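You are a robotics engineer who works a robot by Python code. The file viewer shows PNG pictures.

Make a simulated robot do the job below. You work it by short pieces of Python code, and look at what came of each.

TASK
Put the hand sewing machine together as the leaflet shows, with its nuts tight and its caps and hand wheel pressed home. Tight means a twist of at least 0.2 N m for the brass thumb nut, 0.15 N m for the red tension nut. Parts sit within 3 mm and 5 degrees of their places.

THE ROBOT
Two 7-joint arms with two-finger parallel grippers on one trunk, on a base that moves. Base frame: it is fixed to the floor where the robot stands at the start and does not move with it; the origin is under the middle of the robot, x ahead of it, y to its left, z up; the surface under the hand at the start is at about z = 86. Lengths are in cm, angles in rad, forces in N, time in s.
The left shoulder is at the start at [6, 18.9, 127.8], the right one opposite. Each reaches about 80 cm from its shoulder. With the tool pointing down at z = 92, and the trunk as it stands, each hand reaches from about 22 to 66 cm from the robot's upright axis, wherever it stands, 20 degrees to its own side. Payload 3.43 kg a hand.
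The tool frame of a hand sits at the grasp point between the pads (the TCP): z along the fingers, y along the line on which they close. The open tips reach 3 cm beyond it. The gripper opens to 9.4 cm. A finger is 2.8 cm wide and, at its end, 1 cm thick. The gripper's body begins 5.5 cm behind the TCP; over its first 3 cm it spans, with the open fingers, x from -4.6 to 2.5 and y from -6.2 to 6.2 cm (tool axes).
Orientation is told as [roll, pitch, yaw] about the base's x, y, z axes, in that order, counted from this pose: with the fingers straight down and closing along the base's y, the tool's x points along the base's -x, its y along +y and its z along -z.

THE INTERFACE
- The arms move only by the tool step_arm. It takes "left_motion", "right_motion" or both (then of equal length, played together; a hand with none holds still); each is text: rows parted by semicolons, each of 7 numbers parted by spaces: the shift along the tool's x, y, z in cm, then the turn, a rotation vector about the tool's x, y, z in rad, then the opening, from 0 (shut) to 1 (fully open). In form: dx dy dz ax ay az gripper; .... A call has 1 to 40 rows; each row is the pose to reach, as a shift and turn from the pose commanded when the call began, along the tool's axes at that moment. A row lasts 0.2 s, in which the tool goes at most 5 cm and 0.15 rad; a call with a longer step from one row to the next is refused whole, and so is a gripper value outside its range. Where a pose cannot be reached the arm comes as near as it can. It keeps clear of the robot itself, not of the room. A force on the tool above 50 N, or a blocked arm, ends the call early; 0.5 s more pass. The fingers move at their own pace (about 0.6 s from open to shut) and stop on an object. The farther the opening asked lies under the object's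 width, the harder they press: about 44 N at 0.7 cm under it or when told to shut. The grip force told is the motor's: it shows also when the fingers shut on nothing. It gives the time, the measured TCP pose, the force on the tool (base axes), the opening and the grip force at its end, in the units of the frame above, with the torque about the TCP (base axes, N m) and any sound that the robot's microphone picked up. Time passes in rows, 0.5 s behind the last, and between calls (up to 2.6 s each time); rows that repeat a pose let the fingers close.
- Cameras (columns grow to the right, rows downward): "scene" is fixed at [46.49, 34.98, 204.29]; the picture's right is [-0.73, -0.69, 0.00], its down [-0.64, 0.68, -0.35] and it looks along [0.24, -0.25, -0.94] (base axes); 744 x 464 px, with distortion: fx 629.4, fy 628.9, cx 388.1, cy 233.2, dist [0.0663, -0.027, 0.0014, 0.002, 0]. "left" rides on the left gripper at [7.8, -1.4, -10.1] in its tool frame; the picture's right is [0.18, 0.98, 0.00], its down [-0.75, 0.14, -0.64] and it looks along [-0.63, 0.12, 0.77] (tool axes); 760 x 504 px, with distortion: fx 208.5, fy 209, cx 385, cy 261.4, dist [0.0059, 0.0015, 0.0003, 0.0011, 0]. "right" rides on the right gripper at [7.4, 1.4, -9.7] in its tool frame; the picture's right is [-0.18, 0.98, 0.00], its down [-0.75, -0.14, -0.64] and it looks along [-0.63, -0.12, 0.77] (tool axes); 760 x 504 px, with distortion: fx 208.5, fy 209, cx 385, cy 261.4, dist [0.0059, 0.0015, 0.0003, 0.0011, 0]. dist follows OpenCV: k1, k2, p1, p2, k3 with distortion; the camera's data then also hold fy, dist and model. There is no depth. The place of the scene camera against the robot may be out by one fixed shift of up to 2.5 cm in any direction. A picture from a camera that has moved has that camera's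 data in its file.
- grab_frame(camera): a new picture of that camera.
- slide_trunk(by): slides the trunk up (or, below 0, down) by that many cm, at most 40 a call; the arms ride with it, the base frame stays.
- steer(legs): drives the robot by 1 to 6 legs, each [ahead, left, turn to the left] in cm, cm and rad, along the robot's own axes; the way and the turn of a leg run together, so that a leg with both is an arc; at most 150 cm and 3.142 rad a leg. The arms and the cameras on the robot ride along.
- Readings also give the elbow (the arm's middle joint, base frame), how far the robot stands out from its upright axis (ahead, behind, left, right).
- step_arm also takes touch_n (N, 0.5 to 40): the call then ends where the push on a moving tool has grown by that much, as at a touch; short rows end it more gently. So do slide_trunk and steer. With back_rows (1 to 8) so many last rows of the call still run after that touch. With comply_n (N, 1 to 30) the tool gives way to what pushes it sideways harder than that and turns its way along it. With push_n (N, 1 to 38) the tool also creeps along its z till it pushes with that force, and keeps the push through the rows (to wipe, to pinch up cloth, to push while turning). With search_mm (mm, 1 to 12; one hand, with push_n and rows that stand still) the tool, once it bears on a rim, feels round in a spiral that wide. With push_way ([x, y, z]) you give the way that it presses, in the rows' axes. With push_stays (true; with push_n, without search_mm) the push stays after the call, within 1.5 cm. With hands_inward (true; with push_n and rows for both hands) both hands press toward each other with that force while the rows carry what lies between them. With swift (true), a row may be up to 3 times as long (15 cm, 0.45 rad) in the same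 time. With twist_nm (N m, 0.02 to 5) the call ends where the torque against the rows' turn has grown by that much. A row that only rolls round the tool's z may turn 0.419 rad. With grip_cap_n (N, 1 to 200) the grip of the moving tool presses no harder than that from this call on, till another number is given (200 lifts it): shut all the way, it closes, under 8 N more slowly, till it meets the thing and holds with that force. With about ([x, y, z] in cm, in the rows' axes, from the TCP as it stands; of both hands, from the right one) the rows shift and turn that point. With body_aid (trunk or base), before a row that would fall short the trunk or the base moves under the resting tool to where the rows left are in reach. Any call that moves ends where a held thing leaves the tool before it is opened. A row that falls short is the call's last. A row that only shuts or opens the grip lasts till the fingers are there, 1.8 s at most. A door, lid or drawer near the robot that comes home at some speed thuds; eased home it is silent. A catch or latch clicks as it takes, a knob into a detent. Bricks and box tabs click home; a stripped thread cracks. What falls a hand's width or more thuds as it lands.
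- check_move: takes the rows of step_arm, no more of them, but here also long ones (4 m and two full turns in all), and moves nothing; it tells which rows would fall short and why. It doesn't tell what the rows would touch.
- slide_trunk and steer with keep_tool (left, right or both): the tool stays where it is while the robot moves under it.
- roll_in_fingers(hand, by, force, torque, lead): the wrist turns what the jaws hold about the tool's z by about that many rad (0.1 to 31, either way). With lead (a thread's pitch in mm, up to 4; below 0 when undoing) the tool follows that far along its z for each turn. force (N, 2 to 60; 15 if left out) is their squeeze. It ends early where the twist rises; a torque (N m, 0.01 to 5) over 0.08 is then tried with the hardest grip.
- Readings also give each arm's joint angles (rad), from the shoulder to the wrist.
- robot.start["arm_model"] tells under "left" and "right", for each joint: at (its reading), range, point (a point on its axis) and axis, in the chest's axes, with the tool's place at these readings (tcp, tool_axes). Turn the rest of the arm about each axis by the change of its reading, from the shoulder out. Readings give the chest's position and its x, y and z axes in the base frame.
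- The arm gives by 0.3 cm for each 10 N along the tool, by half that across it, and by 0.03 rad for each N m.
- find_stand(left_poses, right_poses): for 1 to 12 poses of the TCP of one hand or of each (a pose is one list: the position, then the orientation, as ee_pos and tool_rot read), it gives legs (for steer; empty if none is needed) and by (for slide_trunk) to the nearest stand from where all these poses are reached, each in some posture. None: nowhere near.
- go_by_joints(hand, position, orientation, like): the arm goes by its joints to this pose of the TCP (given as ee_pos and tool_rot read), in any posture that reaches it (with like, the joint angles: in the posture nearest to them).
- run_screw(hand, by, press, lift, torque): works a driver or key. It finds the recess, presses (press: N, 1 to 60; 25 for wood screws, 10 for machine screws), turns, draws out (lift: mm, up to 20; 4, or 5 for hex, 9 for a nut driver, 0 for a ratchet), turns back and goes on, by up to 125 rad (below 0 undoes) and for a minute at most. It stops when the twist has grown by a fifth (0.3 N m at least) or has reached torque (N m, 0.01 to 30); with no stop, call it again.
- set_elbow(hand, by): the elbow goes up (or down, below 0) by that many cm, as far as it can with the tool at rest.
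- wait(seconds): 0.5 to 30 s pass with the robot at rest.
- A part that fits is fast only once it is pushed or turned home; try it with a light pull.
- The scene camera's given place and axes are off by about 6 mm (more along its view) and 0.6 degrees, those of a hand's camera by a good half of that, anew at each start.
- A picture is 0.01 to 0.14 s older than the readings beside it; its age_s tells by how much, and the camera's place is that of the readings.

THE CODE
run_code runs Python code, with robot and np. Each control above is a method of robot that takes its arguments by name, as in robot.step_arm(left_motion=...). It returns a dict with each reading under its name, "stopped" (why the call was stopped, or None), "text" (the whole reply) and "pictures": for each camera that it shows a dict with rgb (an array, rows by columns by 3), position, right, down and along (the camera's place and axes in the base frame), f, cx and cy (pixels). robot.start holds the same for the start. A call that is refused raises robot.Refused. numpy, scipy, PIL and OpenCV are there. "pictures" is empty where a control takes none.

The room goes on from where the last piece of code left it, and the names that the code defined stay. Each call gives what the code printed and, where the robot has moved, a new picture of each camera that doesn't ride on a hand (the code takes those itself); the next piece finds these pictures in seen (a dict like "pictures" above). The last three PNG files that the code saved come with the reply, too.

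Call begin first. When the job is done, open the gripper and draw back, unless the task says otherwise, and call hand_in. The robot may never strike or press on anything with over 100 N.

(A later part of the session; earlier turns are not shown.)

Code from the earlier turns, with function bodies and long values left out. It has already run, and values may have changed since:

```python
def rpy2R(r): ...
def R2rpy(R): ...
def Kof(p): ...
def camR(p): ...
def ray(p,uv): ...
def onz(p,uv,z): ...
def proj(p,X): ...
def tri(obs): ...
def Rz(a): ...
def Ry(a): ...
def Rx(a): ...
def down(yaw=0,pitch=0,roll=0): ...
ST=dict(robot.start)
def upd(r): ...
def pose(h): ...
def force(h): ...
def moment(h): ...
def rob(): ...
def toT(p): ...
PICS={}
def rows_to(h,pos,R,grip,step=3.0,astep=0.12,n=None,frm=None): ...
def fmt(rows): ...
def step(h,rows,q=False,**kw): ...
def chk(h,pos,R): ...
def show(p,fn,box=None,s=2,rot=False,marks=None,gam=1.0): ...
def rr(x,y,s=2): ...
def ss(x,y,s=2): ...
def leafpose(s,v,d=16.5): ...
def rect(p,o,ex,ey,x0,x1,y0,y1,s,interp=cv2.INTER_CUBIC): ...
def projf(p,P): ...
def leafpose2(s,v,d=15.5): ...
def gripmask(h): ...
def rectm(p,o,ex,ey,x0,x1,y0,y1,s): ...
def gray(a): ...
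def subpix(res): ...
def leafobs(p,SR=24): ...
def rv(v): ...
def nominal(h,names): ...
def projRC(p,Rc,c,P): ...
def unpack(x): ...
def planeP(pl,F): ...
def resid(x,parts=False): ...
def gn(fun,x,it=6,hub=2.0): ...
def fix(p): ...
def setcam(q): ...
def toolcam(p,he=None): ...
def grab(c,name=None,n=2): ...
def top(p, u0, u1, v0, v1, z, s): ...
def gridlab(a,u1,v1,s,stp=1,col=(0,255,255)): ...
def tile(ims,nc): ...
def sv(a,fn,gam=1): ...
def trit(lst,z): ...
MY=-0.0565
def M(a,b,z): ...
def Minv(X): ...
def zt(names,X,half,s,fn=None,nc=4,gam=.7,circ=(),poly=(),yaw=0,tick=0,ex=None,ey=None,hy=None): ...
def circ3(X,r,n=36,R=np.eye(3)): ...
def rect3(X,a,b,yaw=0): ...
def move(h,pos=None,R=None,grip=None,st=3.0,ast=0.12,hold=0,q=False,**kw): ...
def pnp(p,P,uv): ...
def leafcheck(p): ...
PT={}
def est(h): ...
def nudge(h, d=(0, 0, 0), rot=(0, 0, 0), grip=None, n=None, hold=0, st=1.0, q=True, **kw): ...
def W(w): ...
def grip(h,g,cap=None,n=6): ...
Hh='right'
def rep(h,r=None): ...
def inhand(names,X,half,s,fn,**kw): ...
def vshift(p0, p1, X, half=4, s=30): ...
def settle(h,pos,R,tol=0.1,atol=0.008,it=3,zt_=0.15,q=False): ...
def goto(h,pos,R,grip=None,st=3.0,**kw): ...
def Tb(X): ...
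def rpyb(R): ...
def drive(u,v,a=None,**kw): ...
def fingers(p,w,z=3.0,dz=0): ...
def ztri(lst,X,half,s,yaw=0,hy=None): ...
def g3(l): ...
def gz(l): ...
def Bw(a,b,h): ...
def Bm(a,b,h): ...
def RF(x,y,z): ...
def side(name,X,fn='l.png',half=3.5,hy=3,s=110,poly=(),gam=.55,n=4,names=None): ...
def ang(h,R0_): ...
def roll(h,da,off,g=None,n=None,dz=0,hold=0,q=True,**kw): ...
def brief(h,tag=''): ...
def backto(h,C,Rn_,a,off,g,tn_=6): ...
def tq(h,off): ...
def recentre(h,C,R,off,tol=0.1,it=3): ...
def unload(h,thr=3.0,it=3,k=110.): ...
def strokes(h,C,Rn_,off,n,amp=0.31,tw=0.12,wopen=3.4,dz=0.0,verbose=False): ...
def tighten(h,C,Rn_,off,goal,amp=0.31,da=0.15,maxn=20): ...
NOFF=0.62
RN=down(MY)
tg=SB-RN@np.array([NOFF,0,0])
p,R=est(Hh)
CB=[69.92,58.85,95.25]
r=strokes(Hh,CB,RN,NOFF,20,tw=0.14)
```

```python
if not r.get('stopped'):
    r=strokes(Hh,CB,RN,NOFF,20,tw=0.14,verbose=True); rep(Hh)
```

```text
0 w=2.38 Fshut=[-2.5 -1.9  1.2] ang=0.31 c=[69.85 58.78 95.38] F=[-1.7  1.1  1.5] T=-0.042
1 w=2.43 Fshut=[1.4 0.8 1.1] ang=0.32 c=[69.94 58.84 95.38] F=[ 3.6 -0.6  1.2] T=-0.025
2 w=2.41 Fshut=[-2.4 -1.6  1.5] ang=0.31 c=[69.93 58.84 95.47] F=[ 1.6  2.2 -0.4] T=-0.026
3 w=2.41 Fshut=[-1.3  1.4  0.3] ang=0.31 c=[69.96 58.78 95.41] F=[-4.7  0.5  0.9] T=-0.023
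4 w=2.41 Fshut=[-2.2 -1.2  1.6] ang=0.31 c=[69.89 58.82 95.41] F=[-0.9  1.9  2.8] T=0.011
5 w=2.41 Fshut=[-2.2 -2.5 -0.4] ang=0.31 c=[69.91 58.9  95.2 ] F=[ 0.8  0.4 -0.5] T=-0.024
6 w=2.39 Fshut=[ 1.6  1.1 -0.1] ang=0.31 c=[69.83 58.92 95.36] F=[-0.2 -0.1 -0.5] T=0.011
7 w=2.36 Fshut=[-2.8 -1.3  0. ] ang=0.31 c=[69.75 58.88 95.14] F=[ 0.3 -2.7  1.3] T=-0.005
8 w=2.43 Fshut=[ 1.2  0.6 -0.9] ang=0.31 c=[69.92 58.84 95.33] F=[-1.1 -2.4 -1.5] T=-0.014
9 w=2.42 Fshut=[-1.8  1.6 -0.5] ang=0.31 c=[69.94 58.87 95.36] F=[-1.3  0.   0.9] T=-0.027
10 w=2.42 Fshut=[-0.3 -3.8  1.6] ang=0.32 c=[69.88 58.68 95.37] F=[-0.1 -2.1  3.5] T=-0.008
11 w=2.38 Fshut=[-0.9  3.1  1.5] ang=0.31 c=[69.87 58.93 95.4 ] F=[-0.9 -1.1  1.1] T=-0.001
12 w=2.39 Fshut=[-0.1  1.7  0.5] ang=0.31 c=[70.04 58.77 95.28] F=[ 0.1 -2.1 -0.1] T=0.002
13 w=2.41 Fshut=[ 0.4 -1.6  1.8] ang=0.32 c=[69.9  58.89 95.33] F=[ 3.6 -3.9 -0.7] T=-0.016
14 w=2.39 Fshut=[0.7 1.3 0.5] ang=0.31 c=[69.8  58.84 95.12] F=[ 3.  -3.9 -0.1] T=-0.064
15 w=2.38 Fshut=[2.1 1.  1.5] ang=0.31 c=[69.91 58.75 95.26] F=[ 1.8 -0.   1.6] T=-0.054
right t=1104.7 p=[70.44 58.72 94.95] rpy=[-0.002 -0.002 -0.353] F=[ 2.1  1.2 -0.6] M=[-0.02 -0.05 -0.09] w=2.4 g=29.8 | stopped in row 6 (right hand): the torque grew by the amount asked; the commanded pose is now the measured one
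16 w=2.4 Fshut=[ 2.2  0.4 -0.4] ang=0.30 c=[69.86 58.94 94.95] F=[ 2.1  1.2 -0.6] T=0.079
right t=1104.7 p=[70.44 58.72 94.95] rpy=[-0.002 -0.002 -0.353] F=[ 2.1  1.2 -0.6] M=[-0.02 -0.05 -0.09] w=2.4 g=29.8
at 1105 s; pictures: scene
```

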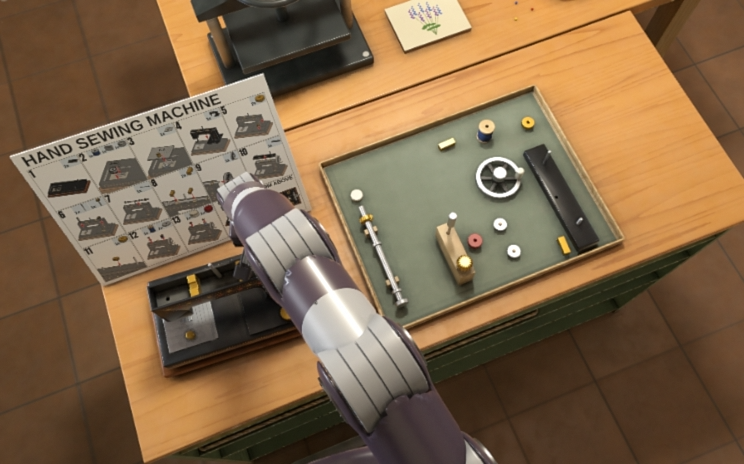

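```python
step(Hh,[[0,0,0,0,0,0,0]]*2,grip_cap_n=200,q=True)
T=tighten(Hh,CB,RN,NOFF,0.31,maxn=16)
```

```text
regrip
ang=-0.166 T=0.134 F=[ 2.1 -0.7  1.4] w=2.39 g=43.5 []
ang=-0.016 T=0.189 F=[ 0.6 -3.4 -0.1] w=2.39 g=43.9 []
ang=0.131 T=0.239 F=[ 1.7 -2.1 -0.1] w=2.39 g=43.9 []
ang=0.284 T=0.246 F=[ 1.5 -2.9  0.5] w=2.39 g=44.0 []
regrip
ang=-0.171 T=0.269 F=[ 0.4 -1.7  1.1] w=2.41 g=44.6 []
ang=-0.022 T=0.257 F=[-2.9 -0.4  4.2] w=2.41 g=43.5 []
ang=0.127 T=0.270 F=[-2.2  0.5  4.5] w=2.41 g=43.7 []
ang=0.275 T=0.343 F=[-0.4 -2.7  6.3] w=2.41 g=43.8 []
at 1125 s; pictures: scene
```

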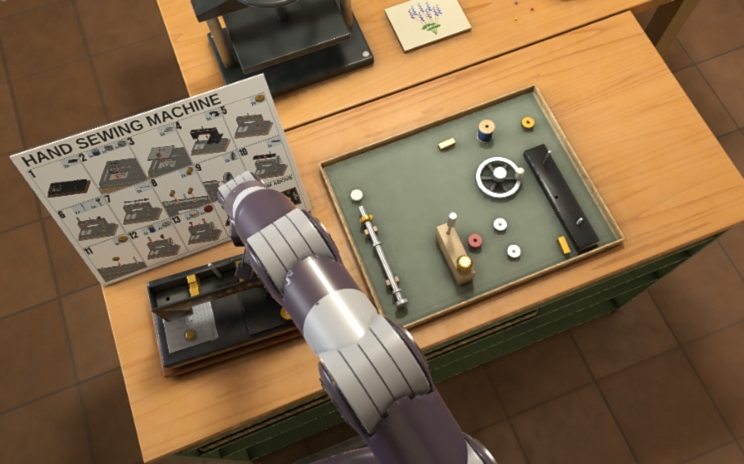

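```python
grip(Hh,W(3.8),n=3)
roll(Hh,-ang(Hh,RN),NOFF,n=4)
move(Hh,M(6.8,0,104),RN,st=1.5,q=True)
move(Hh,M(5,0,112),RN,st=2,q=True)
views=[(M(2,1,112),MY),(M(2,16,112),MY),(M(0,10,112),MY+np.pi/2),(M(0,7,112),MY+np.pi/2-0.01),(M(0,9,112),MY),(M(0,10,112),MY-np.pi/2),(M(0,-2,112),MY-np.pi/2)]
views[3]=(M(0,20,112),MY+np.pi/2)
for i,(c,y) in enumerate(views):
    move(Hh,c,down(y),grip=1.0,q=True,hold=2); grab(Hh,f'J{i}',n=3)
JN=[f'J{i}' for i in range(7)]
GH=Bm(0,0.08,10.2); NH=Bm(0,17.5,10.2); STD=Bm(1.2,8.52,16.5)
rows=[zt(JN,X_,0.9,115,None,yaw=MY,nc=7,circ=[r_],tick=.5,gam=.55) for X_,r_ in((GH,.38),(NH,.28),(STD,.3),(M(6,0,93.1),.3),(M(-6,0,93.1),.3))]
sv(np.vstack(rows),'a.png')
```

```text
right t=1126.3 p=[70.64 58.62 95.39] rpy=[ 0.005  0.001 -0.334] F=[0.2 0.2 0.6] M=[ 0.    0.   -0.02] w=3.81 g=0.0
right t=1138.0 p=[ 65.06  77.34 111.85] rpy=[-0.002 -0.004  1.514] F=[ 0.3  0.5 -0.2] M=[ 0.02 -0.    0.01] w=9.42 g=0.1 | right hand out of reach, approached as far as the arm can: row 4 (row 4: joint 6 at its end (1 is at the shoulder); short by 1.7 cm and 0.0 rad)
Traceback (most recent call last):
  File "code87", line 9, in <module>
    move(Hh,c,down(y),grip=1.0,q=True,hold=2); grab(Hh,f'J{i}',n=3)
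    ~~~~^^^^^^^^^^^^^^^^^^^^^^^^^^^^^^^^^^^^^
  File "code21", line 11, in move
    rep(h,r); raise RuntimeError(f'fell short {p1-pos} {ea:.3f} {ST[h+"_joint angles"]}')
              ^^^^^^^^^^^^^^^^^^^^^^^^^^^^^^^^^^^^^^^^^^^^^^^^^^^^^^^^^^^^^^^^^^^^^^^^^^^
RuntimeError: fell short [ 0.007 -1.853 -0.15 ] 0.004 [-0.621, 0.904, 0.15, 1.103, 0.0, 0.981, -0.892]
at 1138 s; pictures: scene
```

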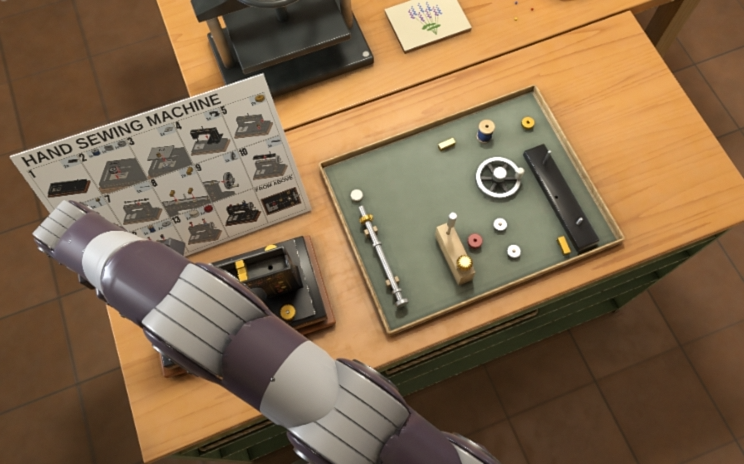

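```python
grab(Hh,'J3',n=3)
upd(robot.slide_trunk(by=10)); print(ST['chest position'],ST['trunk travel left (down, up)'])
for i,(c,y) in list(enumerate(views))[4:]:
    move(Hh,c,down(y),grip=1.0,q=True,hold=2); grab(Hh,f'J{i}',n=3)
JN=[f'J{i}' for i in range(7)]
GH=Bm(0,0.08,10.2); NH=Bm(0,17.5,10.2); STD=Bm(1.2,8.52,16.5)
rows=[zt(JN,X_,0.9,115,None,yaw=MY,nc=7,circ=[r_],tick=.5,gam=.55) for X_,r_ in((GH,.38),(NH,.28),(STD,.3),(M(6,0,93.1),.3),(M(-6,0,93.1),.3))]
sv(np.vstack(rows),'a.png')
```

```text
[42.87, 52.25, 139.52] [-97.0, 2.0]
at 1148 s; pictures: scene, a.png
```

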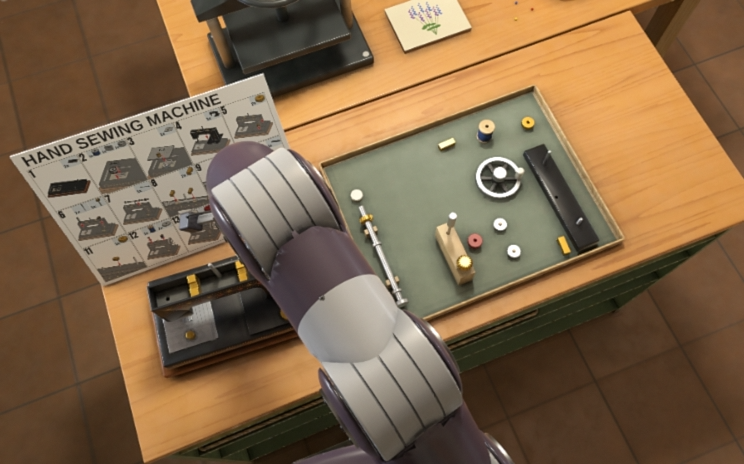

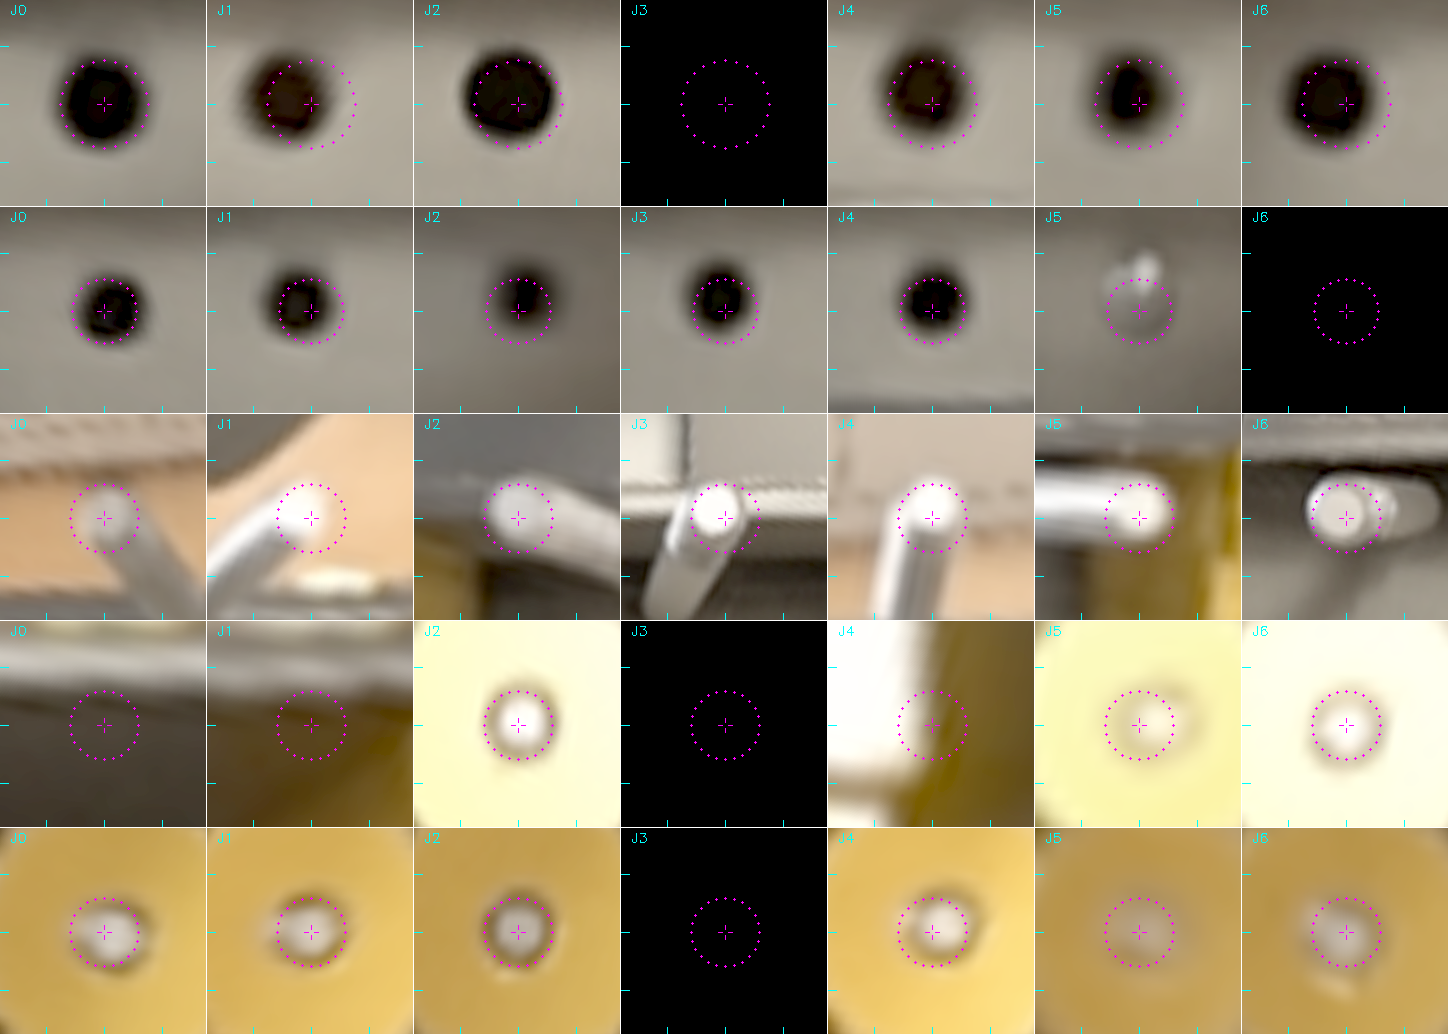

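```python
GH,e=ztri([('J0',100,103),('J1',80,96),('J2',97,97),('J4',97,92),('J5',95,96),('J6',86,100)],GH,.9,115,MY); print(GH,Minv(GH),e)
NH,e=ztri([('J0',112,103),('J1',91,94),('J2',110,90),('J3',100,92),('J4',105,95)],NH,.9,115,MY); print(NH,Minv(NH),e)
STD,e=ztri([('J0',108,103),('J1',94,97),('J2',105,98),('J3',95,96),('J4',105,93),('J5',104,95),('J6',94,99)],STD,.9,115,MY); print(STD,Minv(STD),e)
move(Hh,[58,42,110],down(-np.pi/2),q=True)
move(Hh,[58.5,35,97],down(-np.pi/2),q=True,st=2,hold=2); grab(Hh,'Q0',n=3)
move(Hh,[58.5,36,105],down(-np.pi/2),q=True,st=2)
move(Hh,[62,26,106],down(-np.pi/2),q=True,st=2,hold=2); grab(Hh,'Q1',n=3)
move(Hh,[62,27,106],down(0),q=True,st=2,hold=2); grab(Hh,'Q2',n=3)
zt(['Q0','T2','N21'],[58.5,26.65,94],7,36,'a.png',ex=[-1,0,0],ey=[0,0,-1],hy=8,tick=1,gam=.8)
a=zt(['Q0','Q1','Q2','N0','N1'],PT['needle'],1.2,120,None,circ=[.62],tick=.5,nc=5,gam=1)
b=zt(['Q0','Q1','Q2','N0','T1'],PT['gear'],2,72,None,circ=[1.5],tick=.5,nc=5,gam=1)
sv(np.vstack([a,b]),'b.png')
```

```text
[ 63.992  59.364 101.035] [  0.064   0.148 101.035] [0.6 0.8 0.3 0.6 0.3 0.8]
[ 65.039  76.779 100.877] [  0.126  17.594 100.877] [0.7 0.3 0.1 0.2 0.6]
[ 65.664  67.681 107.369] [  1.264   8.546 107.369] [0.8 0.5 0.3 1.2 0.7 0.5 1.8]
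at 1159 s; pictures: scene, a.png, b.png
```

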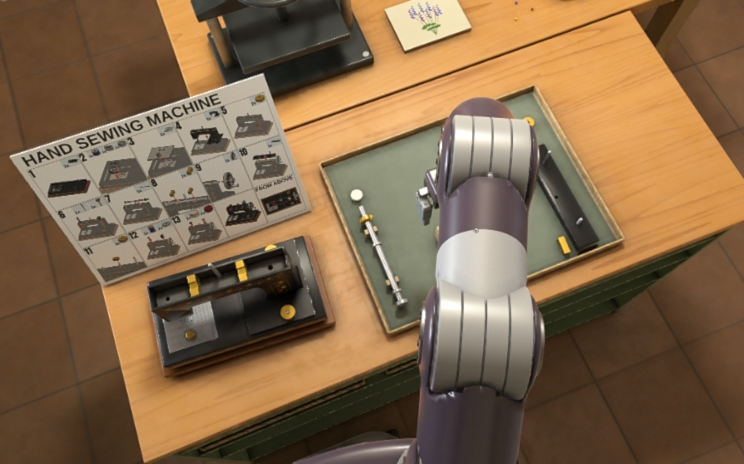

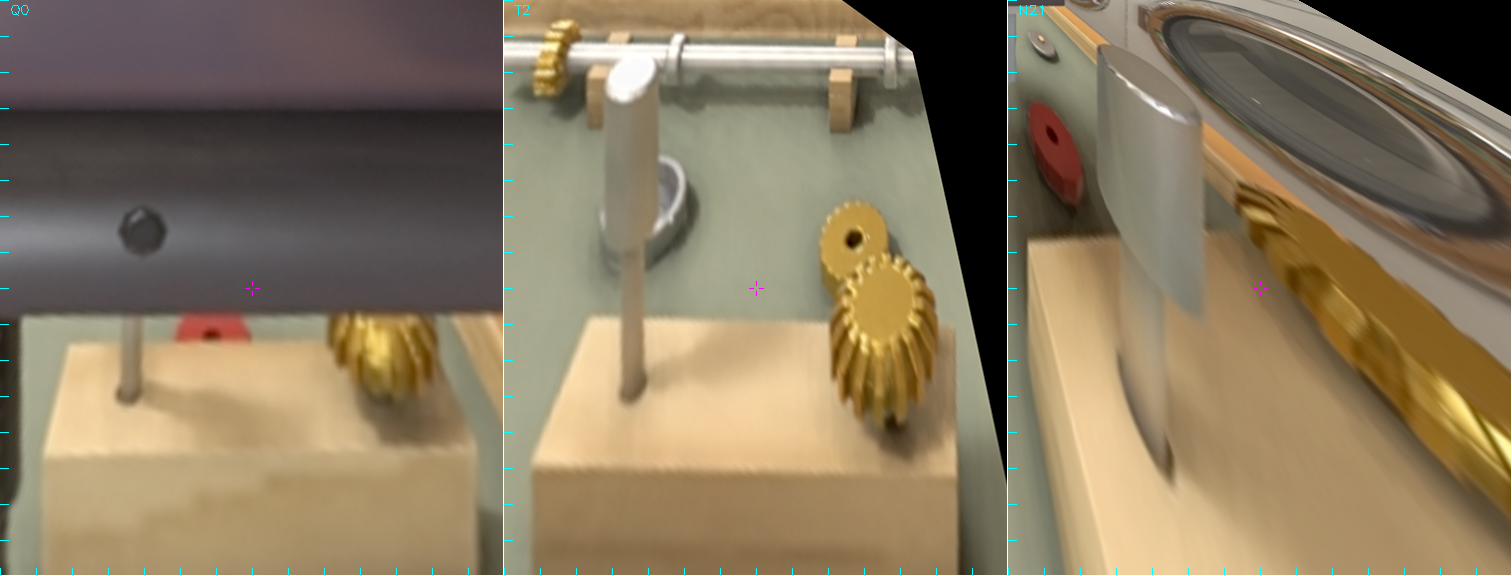

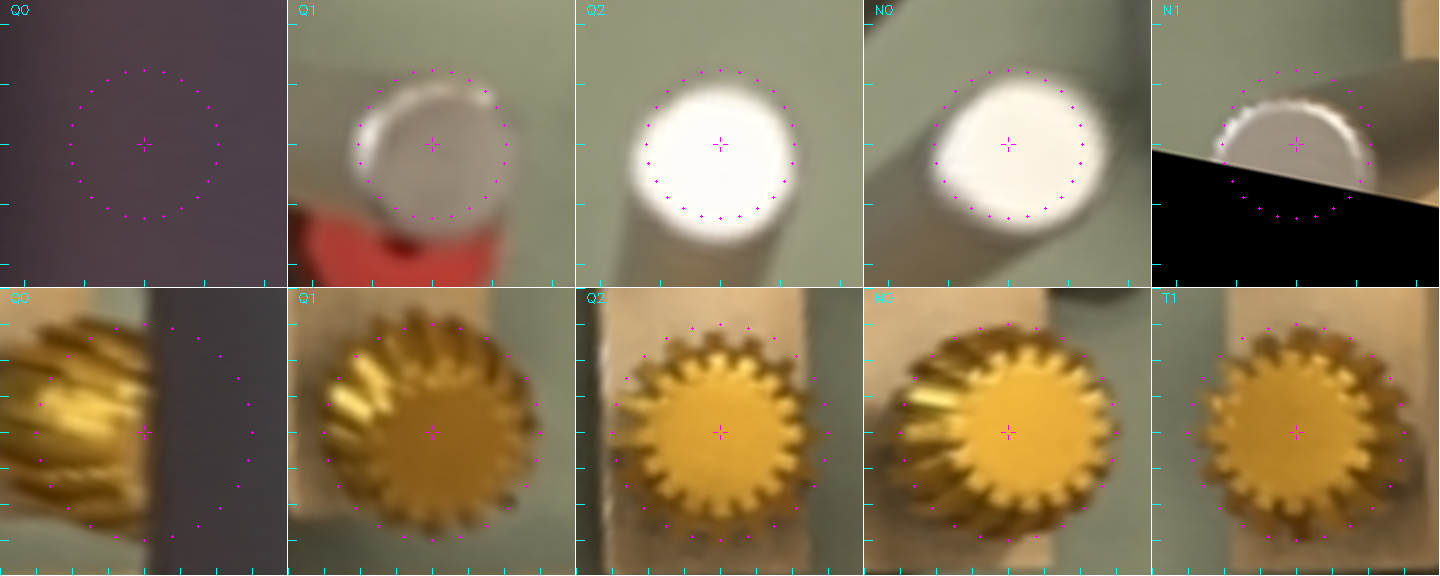

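```python
ND,e=ztri([('Q1',150,163),('Q2',138,164),('N0',163,155),('N1',142,178)],PT['needle'],1.2,120); print(ND,e)
GE,e=ztri([('Q1',158,160),('Q2',143,148),('N0',165,140),('T1',135,146)],PT['gear'],2,72); print(GE,e)
Rg=down(-np.pi/2)
tg=np.array([ND[0]+0.02,ND[1]+0.01,ND[2]+0.45])
move(Hh,[tg[0],tg[1],105],Rg,grip=W(3.0),q=True)
goto(Hh,[tg[0],tg[1],103.6],Rg,st=1,tol=0.08)
move(Hh,tg,Rg,st=0.4,touch_n=3,q=True); settle(Hh,tg,Rg,tol=0.08)
grip(Hh,0,cap=200,n=6)
pg=grab(Hh,'Q3',n=3); print(pg['tcp'])
for i in range(4): nudge(Hh,[0,0,1.6],st=0.3,touch_n=4,q=False)
p=grab(Hh,'Q4',n=3)
show(p,'r.png',box=(300,80,500,280),s=5,rot=True,gam=.8)
```

```text
[ 61.789  26.653 100.007] [0.7 0.8 0.6 2. ]
[54.956 26.666 93.818] [0.3 1.  0.7 0.3]
settled(1) err [-0.002 -0.037 -0.03 ] [-0.004 -0.002  0.006]
settled(3) err [-0.05   0.038  0.026] [-0.007  0.001 -0.002]
right t=1168.7 p=[ 61.76  26.79 100.57] rpy=[ 0.003  0.001 -1.569] F=[ 1.1 -1.2  1. ] M=[-0.03 -0.15 -0.02] w=1.26 g=43.8
[ 61.742  26.776 100.478]
right t=1170.4 p=[ 61.92  26.69 102.23] rpy=[ 0.     0.004 -1.569] F=[-0.5  1.2 -0.3] M=[ 0.11 -0.02 -0.01] w=1.26 g=43.7
right t=1172.1 p=[ 61.83  26.7  103.73] rpy=[ 0.    -0.001 -1.569] F=[-0.1  0.  -0.4] M=[-0.01 -0.02  0.02] w=1.26 g=43.8
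right t=1173.7 p=[ 61.99  26.62 105.31] rpy=[ 0.    -0.001 -1.569] F=[ 0.1  0.6 -0.1] M=[-0.01  0.   -0.01] w=1.26 g=44.4
right t=1175.2 p=[ 61.78  26.58 106.9 ] rpy=[ 0.    -0.001 -1.569] F=[ 0.8 -0.6 -0.5] M=[-0.01  0.02  0.01] w=1.26 g=44.1
at 1175 s; pictures: scene, r.png
```

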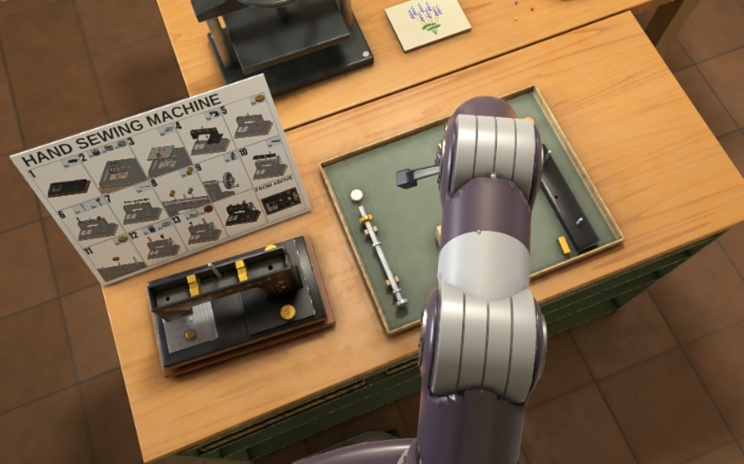

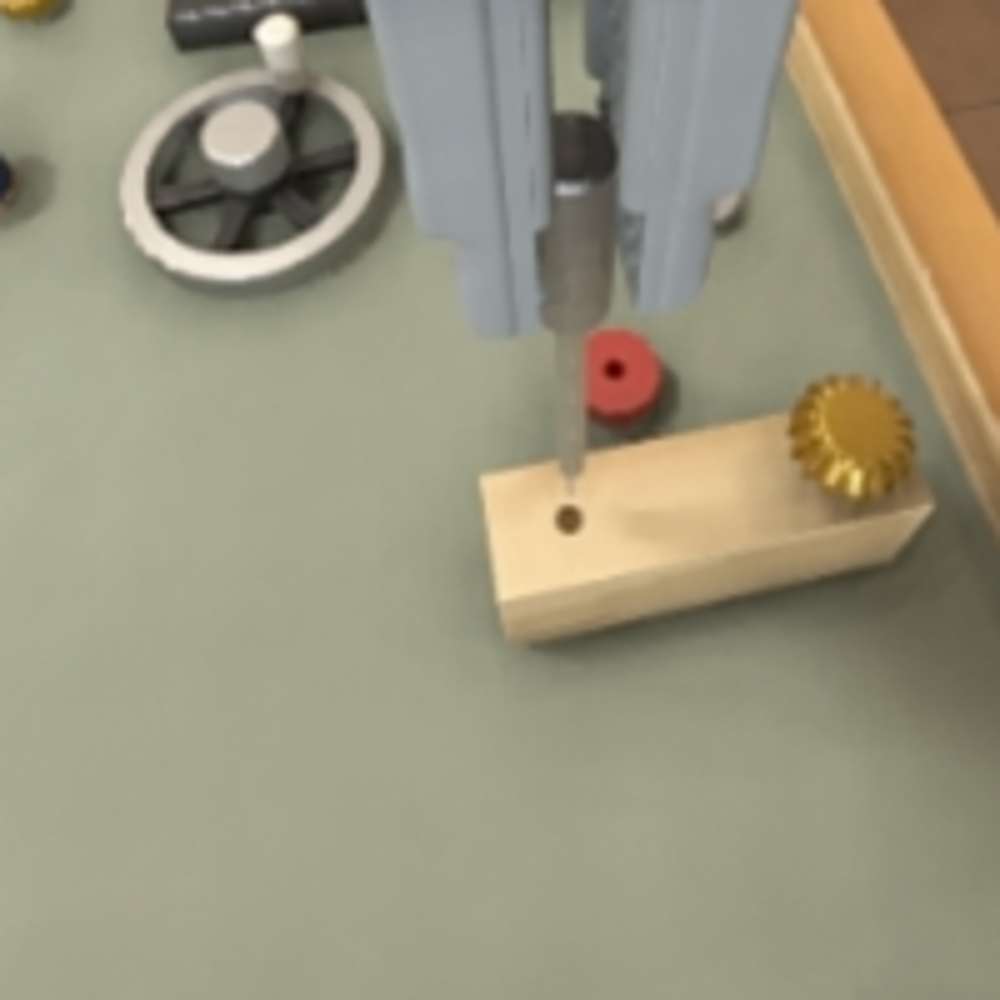

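```python
move(Hh,[60,32,120],down(-np.pi/2),q=True)
move(Hh,[50,56,116],down(MY),q=True,hold=2)
move('left',[50,74,108],down(-0.6),q=True,hold=2)
pR=grab(Hh,'Q5',n=3); pL=grab('left','Q6',n=4)
def intool(pL,pR):
    q=dict(pL); R=pR['R']; q['position']=R.T@(pL['position']-pR['tcp'])
    for k in('right','down','along'): q[k]=R.T@pL[k]
    return q
PICS['Q6t']=intool(pL,pR); PICS['Q5t']=toolcam(pR)
a=zt(['Q6t'],[0,0,7],2.5,70,None,ex=[1,0,0],ey=[0,0,1],hy=8,tick=1,poly=[[[0,0,-1],[0,0,15]]],gam=.7)
b=zt(['Q5t'],[0,0,7],2.5,70,None,ex=[0,-1,0],ey=[0,0,1],hy=8,tick=1,poly=[[[0,0,-1],[0,0,15]]],gam=.7)
sv(np.hstack([a,b]),'a.png'); print(PICS['Q6t']['position'])
```

```text
[ 8.998 20.539 -1.995]
at 1183 s; pictures: scene, a.png
```

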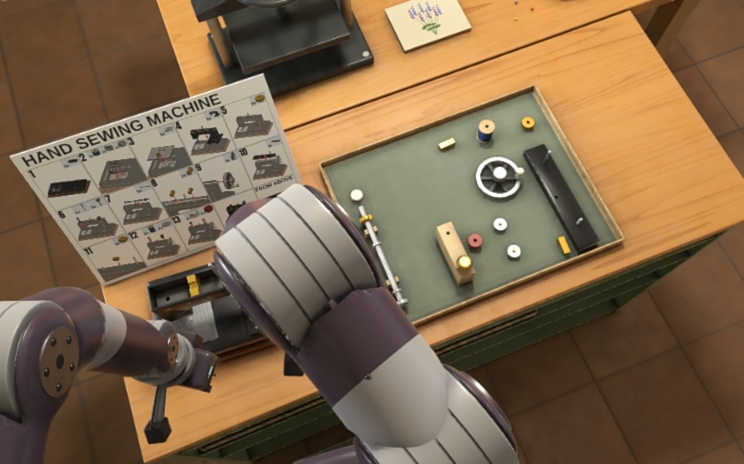

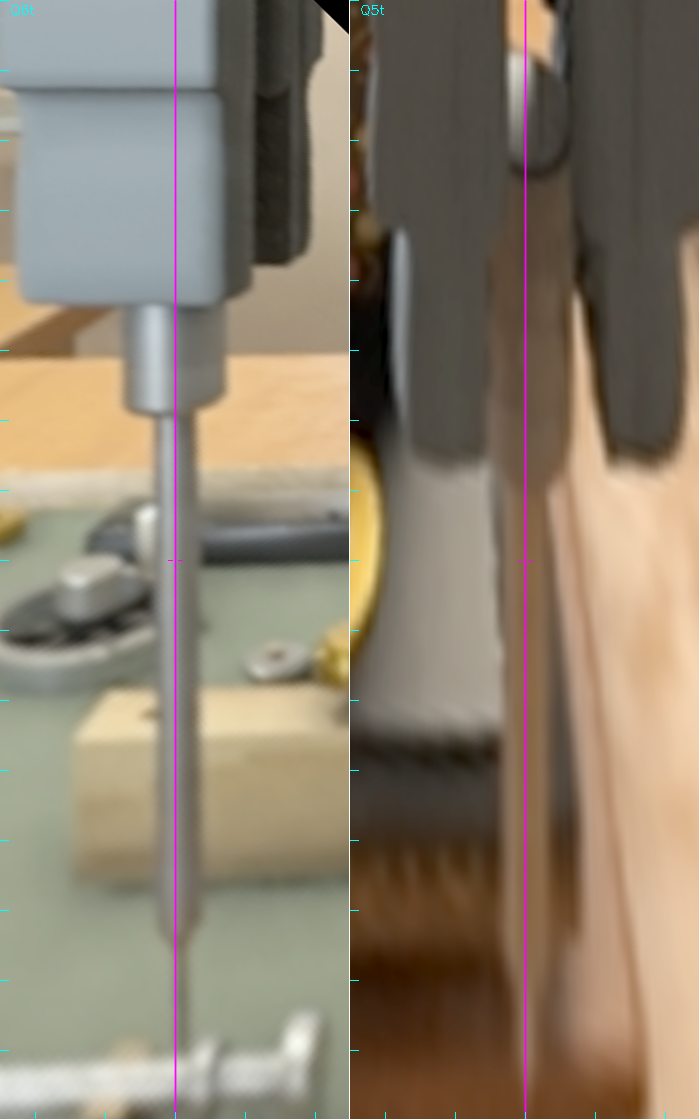

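```python
move('left',[44,90,122],down(0),q=True)
move(Hh,[54,56,125],down(MY),q=True)
drive(16.5,80)
NH=M(0.11,17.57,100.95); RQ=down(MY)
tg=NH-RQ@np.array([0.04,0,0])
move(Hh,[tg[0],tg[1],124],RQ,q=True)
goto(Hh,[tg[0],tg[1],115.6],RQ,st=1.5,tol=0.06,atol=0.004)
p=grab(Hh,'Q7',n=3)
tip=p['tcp']+p['R']@np.array([0.04,0,14.1]); print(tip-NH)
zt(['Q7'],NH,1.5,200,'a.png',yaw=MY,circ=[.29],tick=.5,gam=.6,poly=[circ3(tip,.08)])
```

```text
robot [16.48  79.695  0.004] None [42.9, 25.4, 28.9, 27.0]
settled(2) err [ 0.007 -0.033 -0.026] [0.002 0.002 0.002]
[-0.018 -0.009  0.524]
at 1193 s; pictures: scene, a.png
```

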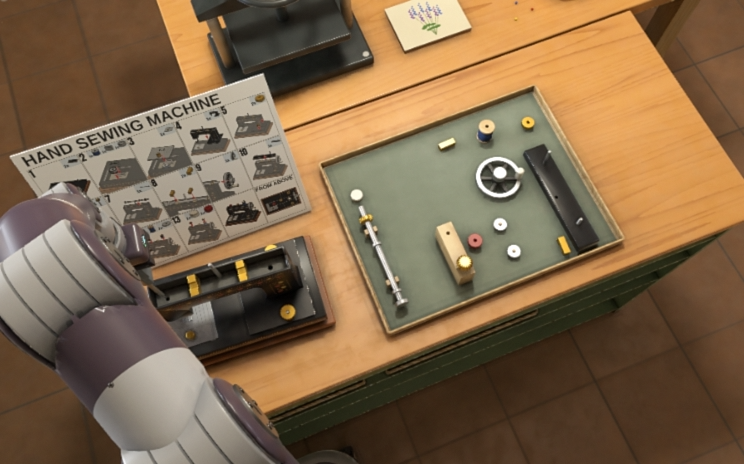

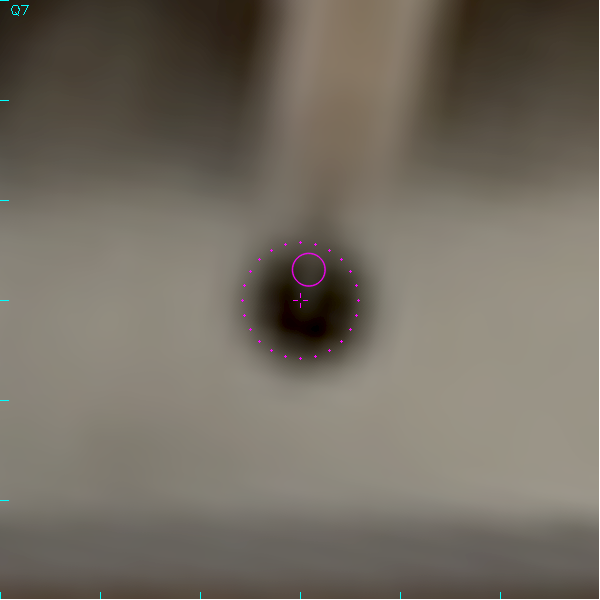

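```python
def feed(h,zend,tn_=3,st=0.15,tries=8,k=90.):
    for i in range(tries):
        p,R=est(h); dz=zend-p[2]
        if dz>-0.12: return True
        r=nudge(h,[0,0,max(dz,-38*st)],st=st,touch_n=tn_); f=force(h)
        print('z',est(h)[0].round(2),'F',f.round(1),'M',moment(h).round(2),'stop' if r.get('stopped') else '')
        if r.get('stopped'): return False
    return False
nudge(Hh,[-0.02,-0.02,0])
feed(Hh,107.1)
```

```text
right t=1197.4 p=[ 65.15  76.65 113.15] rpy=[ 0.002  0.003 -0.055] F=[-0.4 -0.6 -0.7] M=[-0.03  0.12 -0.01] w=1.26 g=44.4 | stopped in row 19 (right hand): the force on the tool changed by as much as was asked; the commanded pose now lies on the row's line, as far along as the tool got
z [ 65.13  76.61 113.11] F [-0.4 -0.6 -0.7] M [-0.03  0.12 -0.01] stop
at 1197 s; pictures: scene
```

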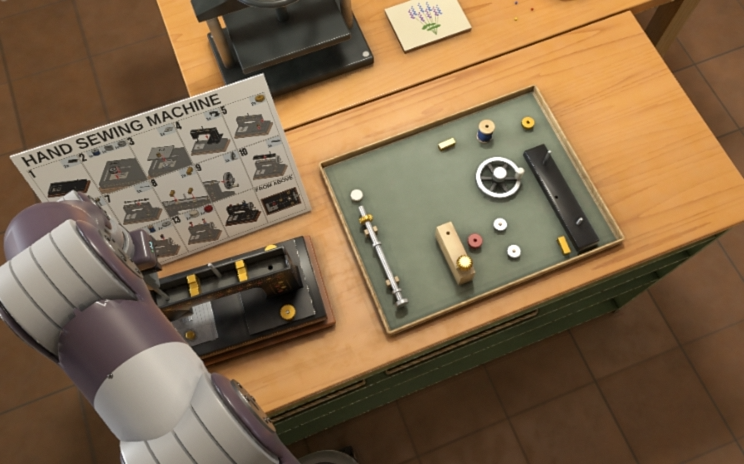

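```python
nudge(Hh,[-0.08,0.08,0.05],hold=2,q=False)
feed(Hh,107.1,tn_=4)
```

```text
right t=1198.2 p=[ 65.07  76.71 113.31] rpy=[-0.     0.002 -0.055] F=[ 0.5 -0.3 -1.4] M=[-0.03  0.01  0.  ] w=1.26 g=43.7
right t=1206.3 p=[ 65.1   76.71 107.83] rpy=[ 0.002  0.002 -0.055] F=[-1.3  0.9 -1. ] M=[0.07 0.1  0.03] w=1.26 g=44.6 | stopped in row 38 (right hand): the force on the tool changed by as much as was asked; the commanded pose now lies on the row's line, as far along as the tool got
z [ 65.12  76.72 107.79] F [-1.3  0.9 -1. ] M [0.07 0.1  0.03] stop
at 1206 s; pictures: scene
```

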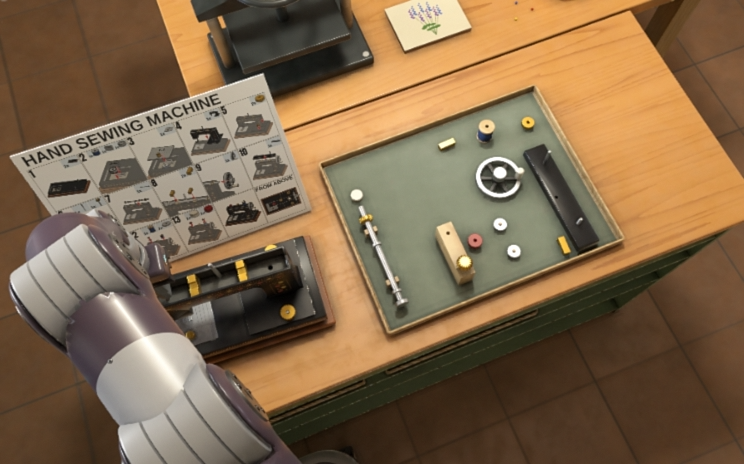

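```python
nudge(Hh,[-0.05,0.04,0],hold=2,q=False)
feed(Hh,107.1,tn_=4,st=0.1)
rep(Hh)
grip(Hh,W(2.4),n=4)
p=grab(Hh,'Q8',n=3)
nudge(Hh,[0,0,4],q=False)
move(Hh,M(-4,17.5,113),RQ,grip=1.0,q=True,hold=2); p=grab(Hh,'Q9',n=3)
move(Hh,M(0,15,112),down(MY+np.pi/2),q=True,hold=2); p=grab(Hh,'Q10',n=3)
zt(['Q8','Q9','Q10'],M(0.11,17.57,105.2),2,120,'a.png',yaw=MY,circ=[.64],tick=.5,gam=.6)
show(PICS['Q9'],'r.png',box=(250,50,550,280),s=4,rot=True,gam=.6)
```

```text
right t=1207.0 p=[ 65.11  76.74 107.86] rpy=[-0.001  0.002 -0.055] F=[-1.3  0.1 -0.7] M=[0.02 0.13 0.03] w=1.26 g=43.9
z [ 65.07  76.69 107.17] F [-0.2  0.4 -1. ] M [0.03 0.04 0.03] 
right t=1208.7 p=[ 65.07  76.73 107.22] rpy=[ 0.     0.    -0.055] F=[-0.2  0.4 -1. ] M=[0.03 0.04 0.03] w=1.26 g=43.8
right t=1209.8 p=[ 65.11  76.66 107.02] rpy=[ 0.     0.    -0.055] F=[-0.5 -1.6  0.5] M=[-0.02 -0.01  0.  ] w=2.32 g=0.0
right t=1211.0 p=[ 64.99  76.8  111.12] rpy=[ 0.     0.    -0.055] F=[-0.1  0.4  0.3] M=[-0.02  0.04 -0.01] w=2.32 g=0.0
at 1215 s; pictures: scene, a.png, r.png
```

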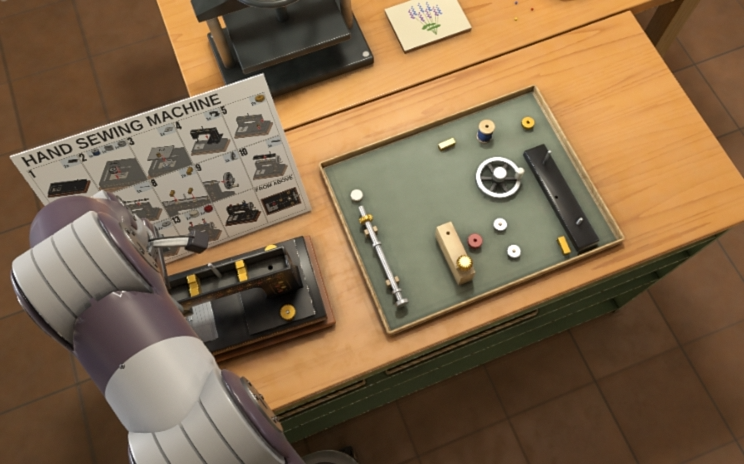

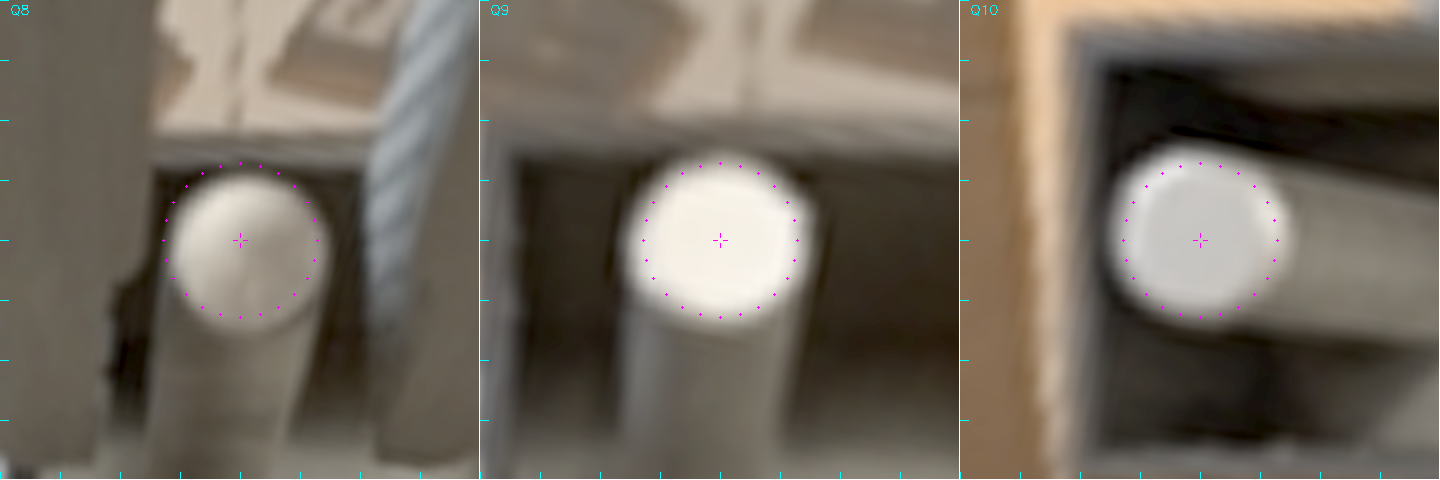

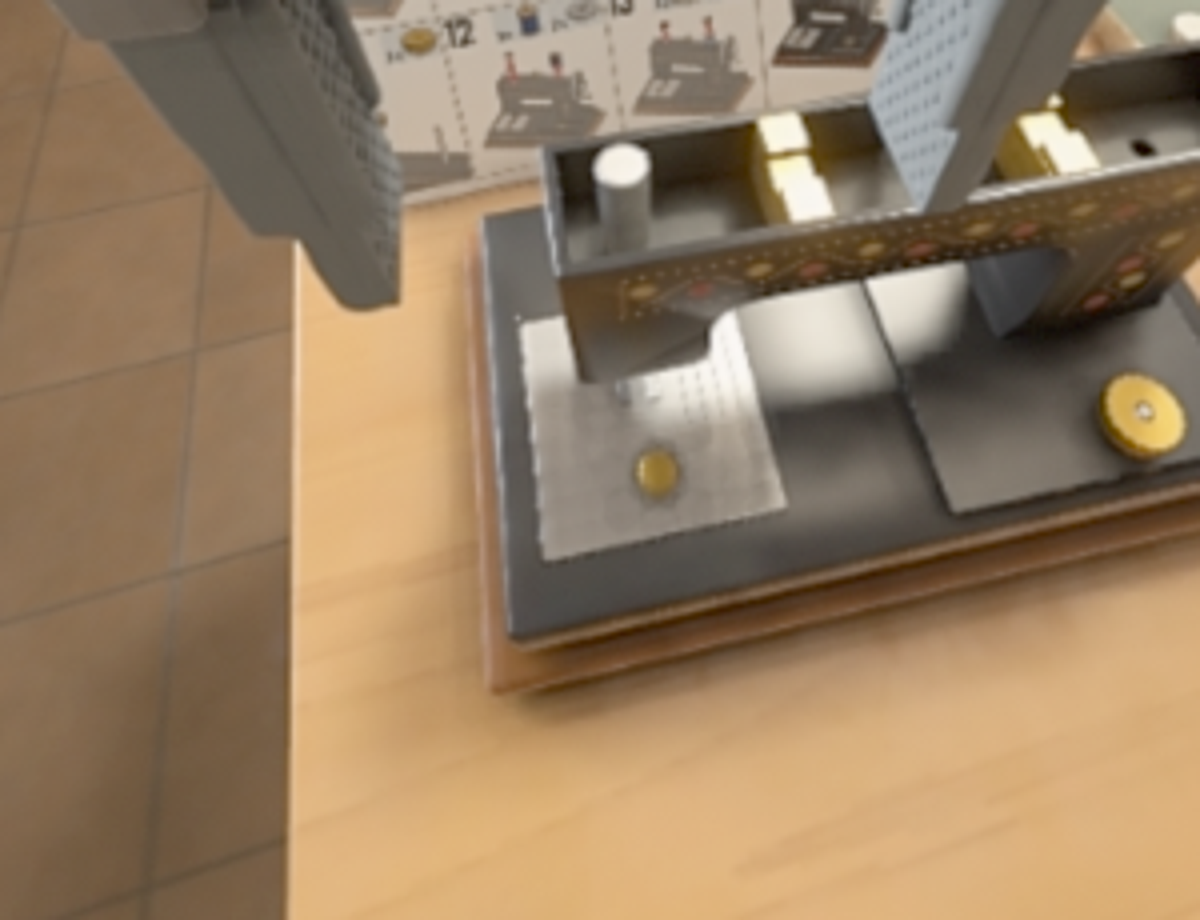

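```python
move(Hh,[56,66,118],down(0),q=True)
drive(16.5,60)
move(Hh,[50,40,110],down(0.3),q=True,grip=W(1))
move(Hh,[47,37,93],down(0.3),q=True,hold=2); p=grab(Hh,'R2',n=4)
side(None,[GE[0],GE[1],92],fn='a.png',names=['R2'],half=3,hy=3,s=130,gam=.8)
show(p,'r.png',rot=True,s=1.5)
```

```text
robot [16.594 59.941  0.001] None [43.9, 25.5, 28.7, 26.5]
at 1223 s; pictures: scene, a.png, r.png
```

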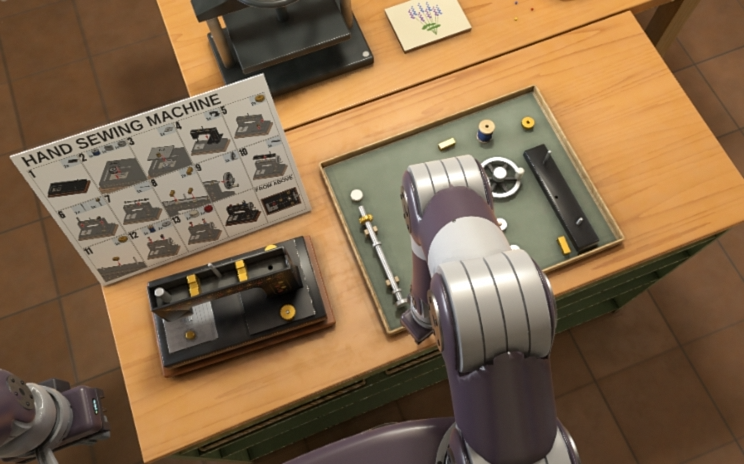

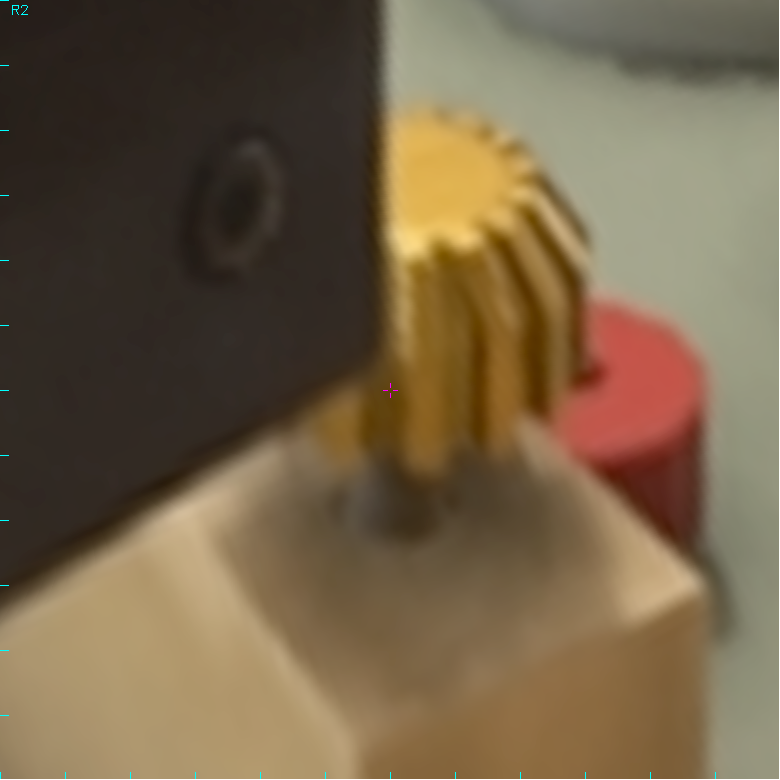

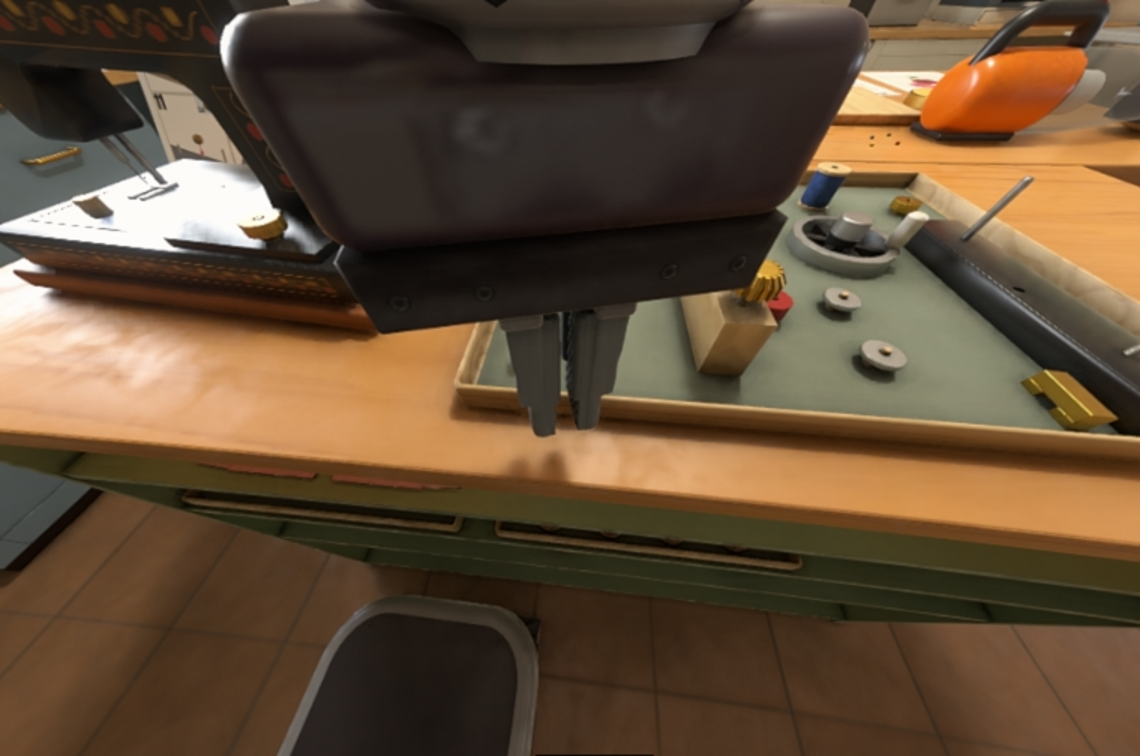

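```python
move(Hh,[48,37,102],down(0),q=True,grip=W(5))
move(Hh,[60,26,101],down(0),q=True,hold=2); grab(Hh,'R3',n=3)
Rg=down(-np.pi/2)
move(Hh,[GE[0],GE[1],99],Rg,q=True,hold=2); grab(Hh,'R4',n=3)
zt(['R2','R3','R4','Q2'],[GE[0],GE[1],93.65],2,95,'a.png',circ=[1.0,1.42],tick=.5,gam=.9)
```

```text
at 1230 s; pictures: scene, a.png
```

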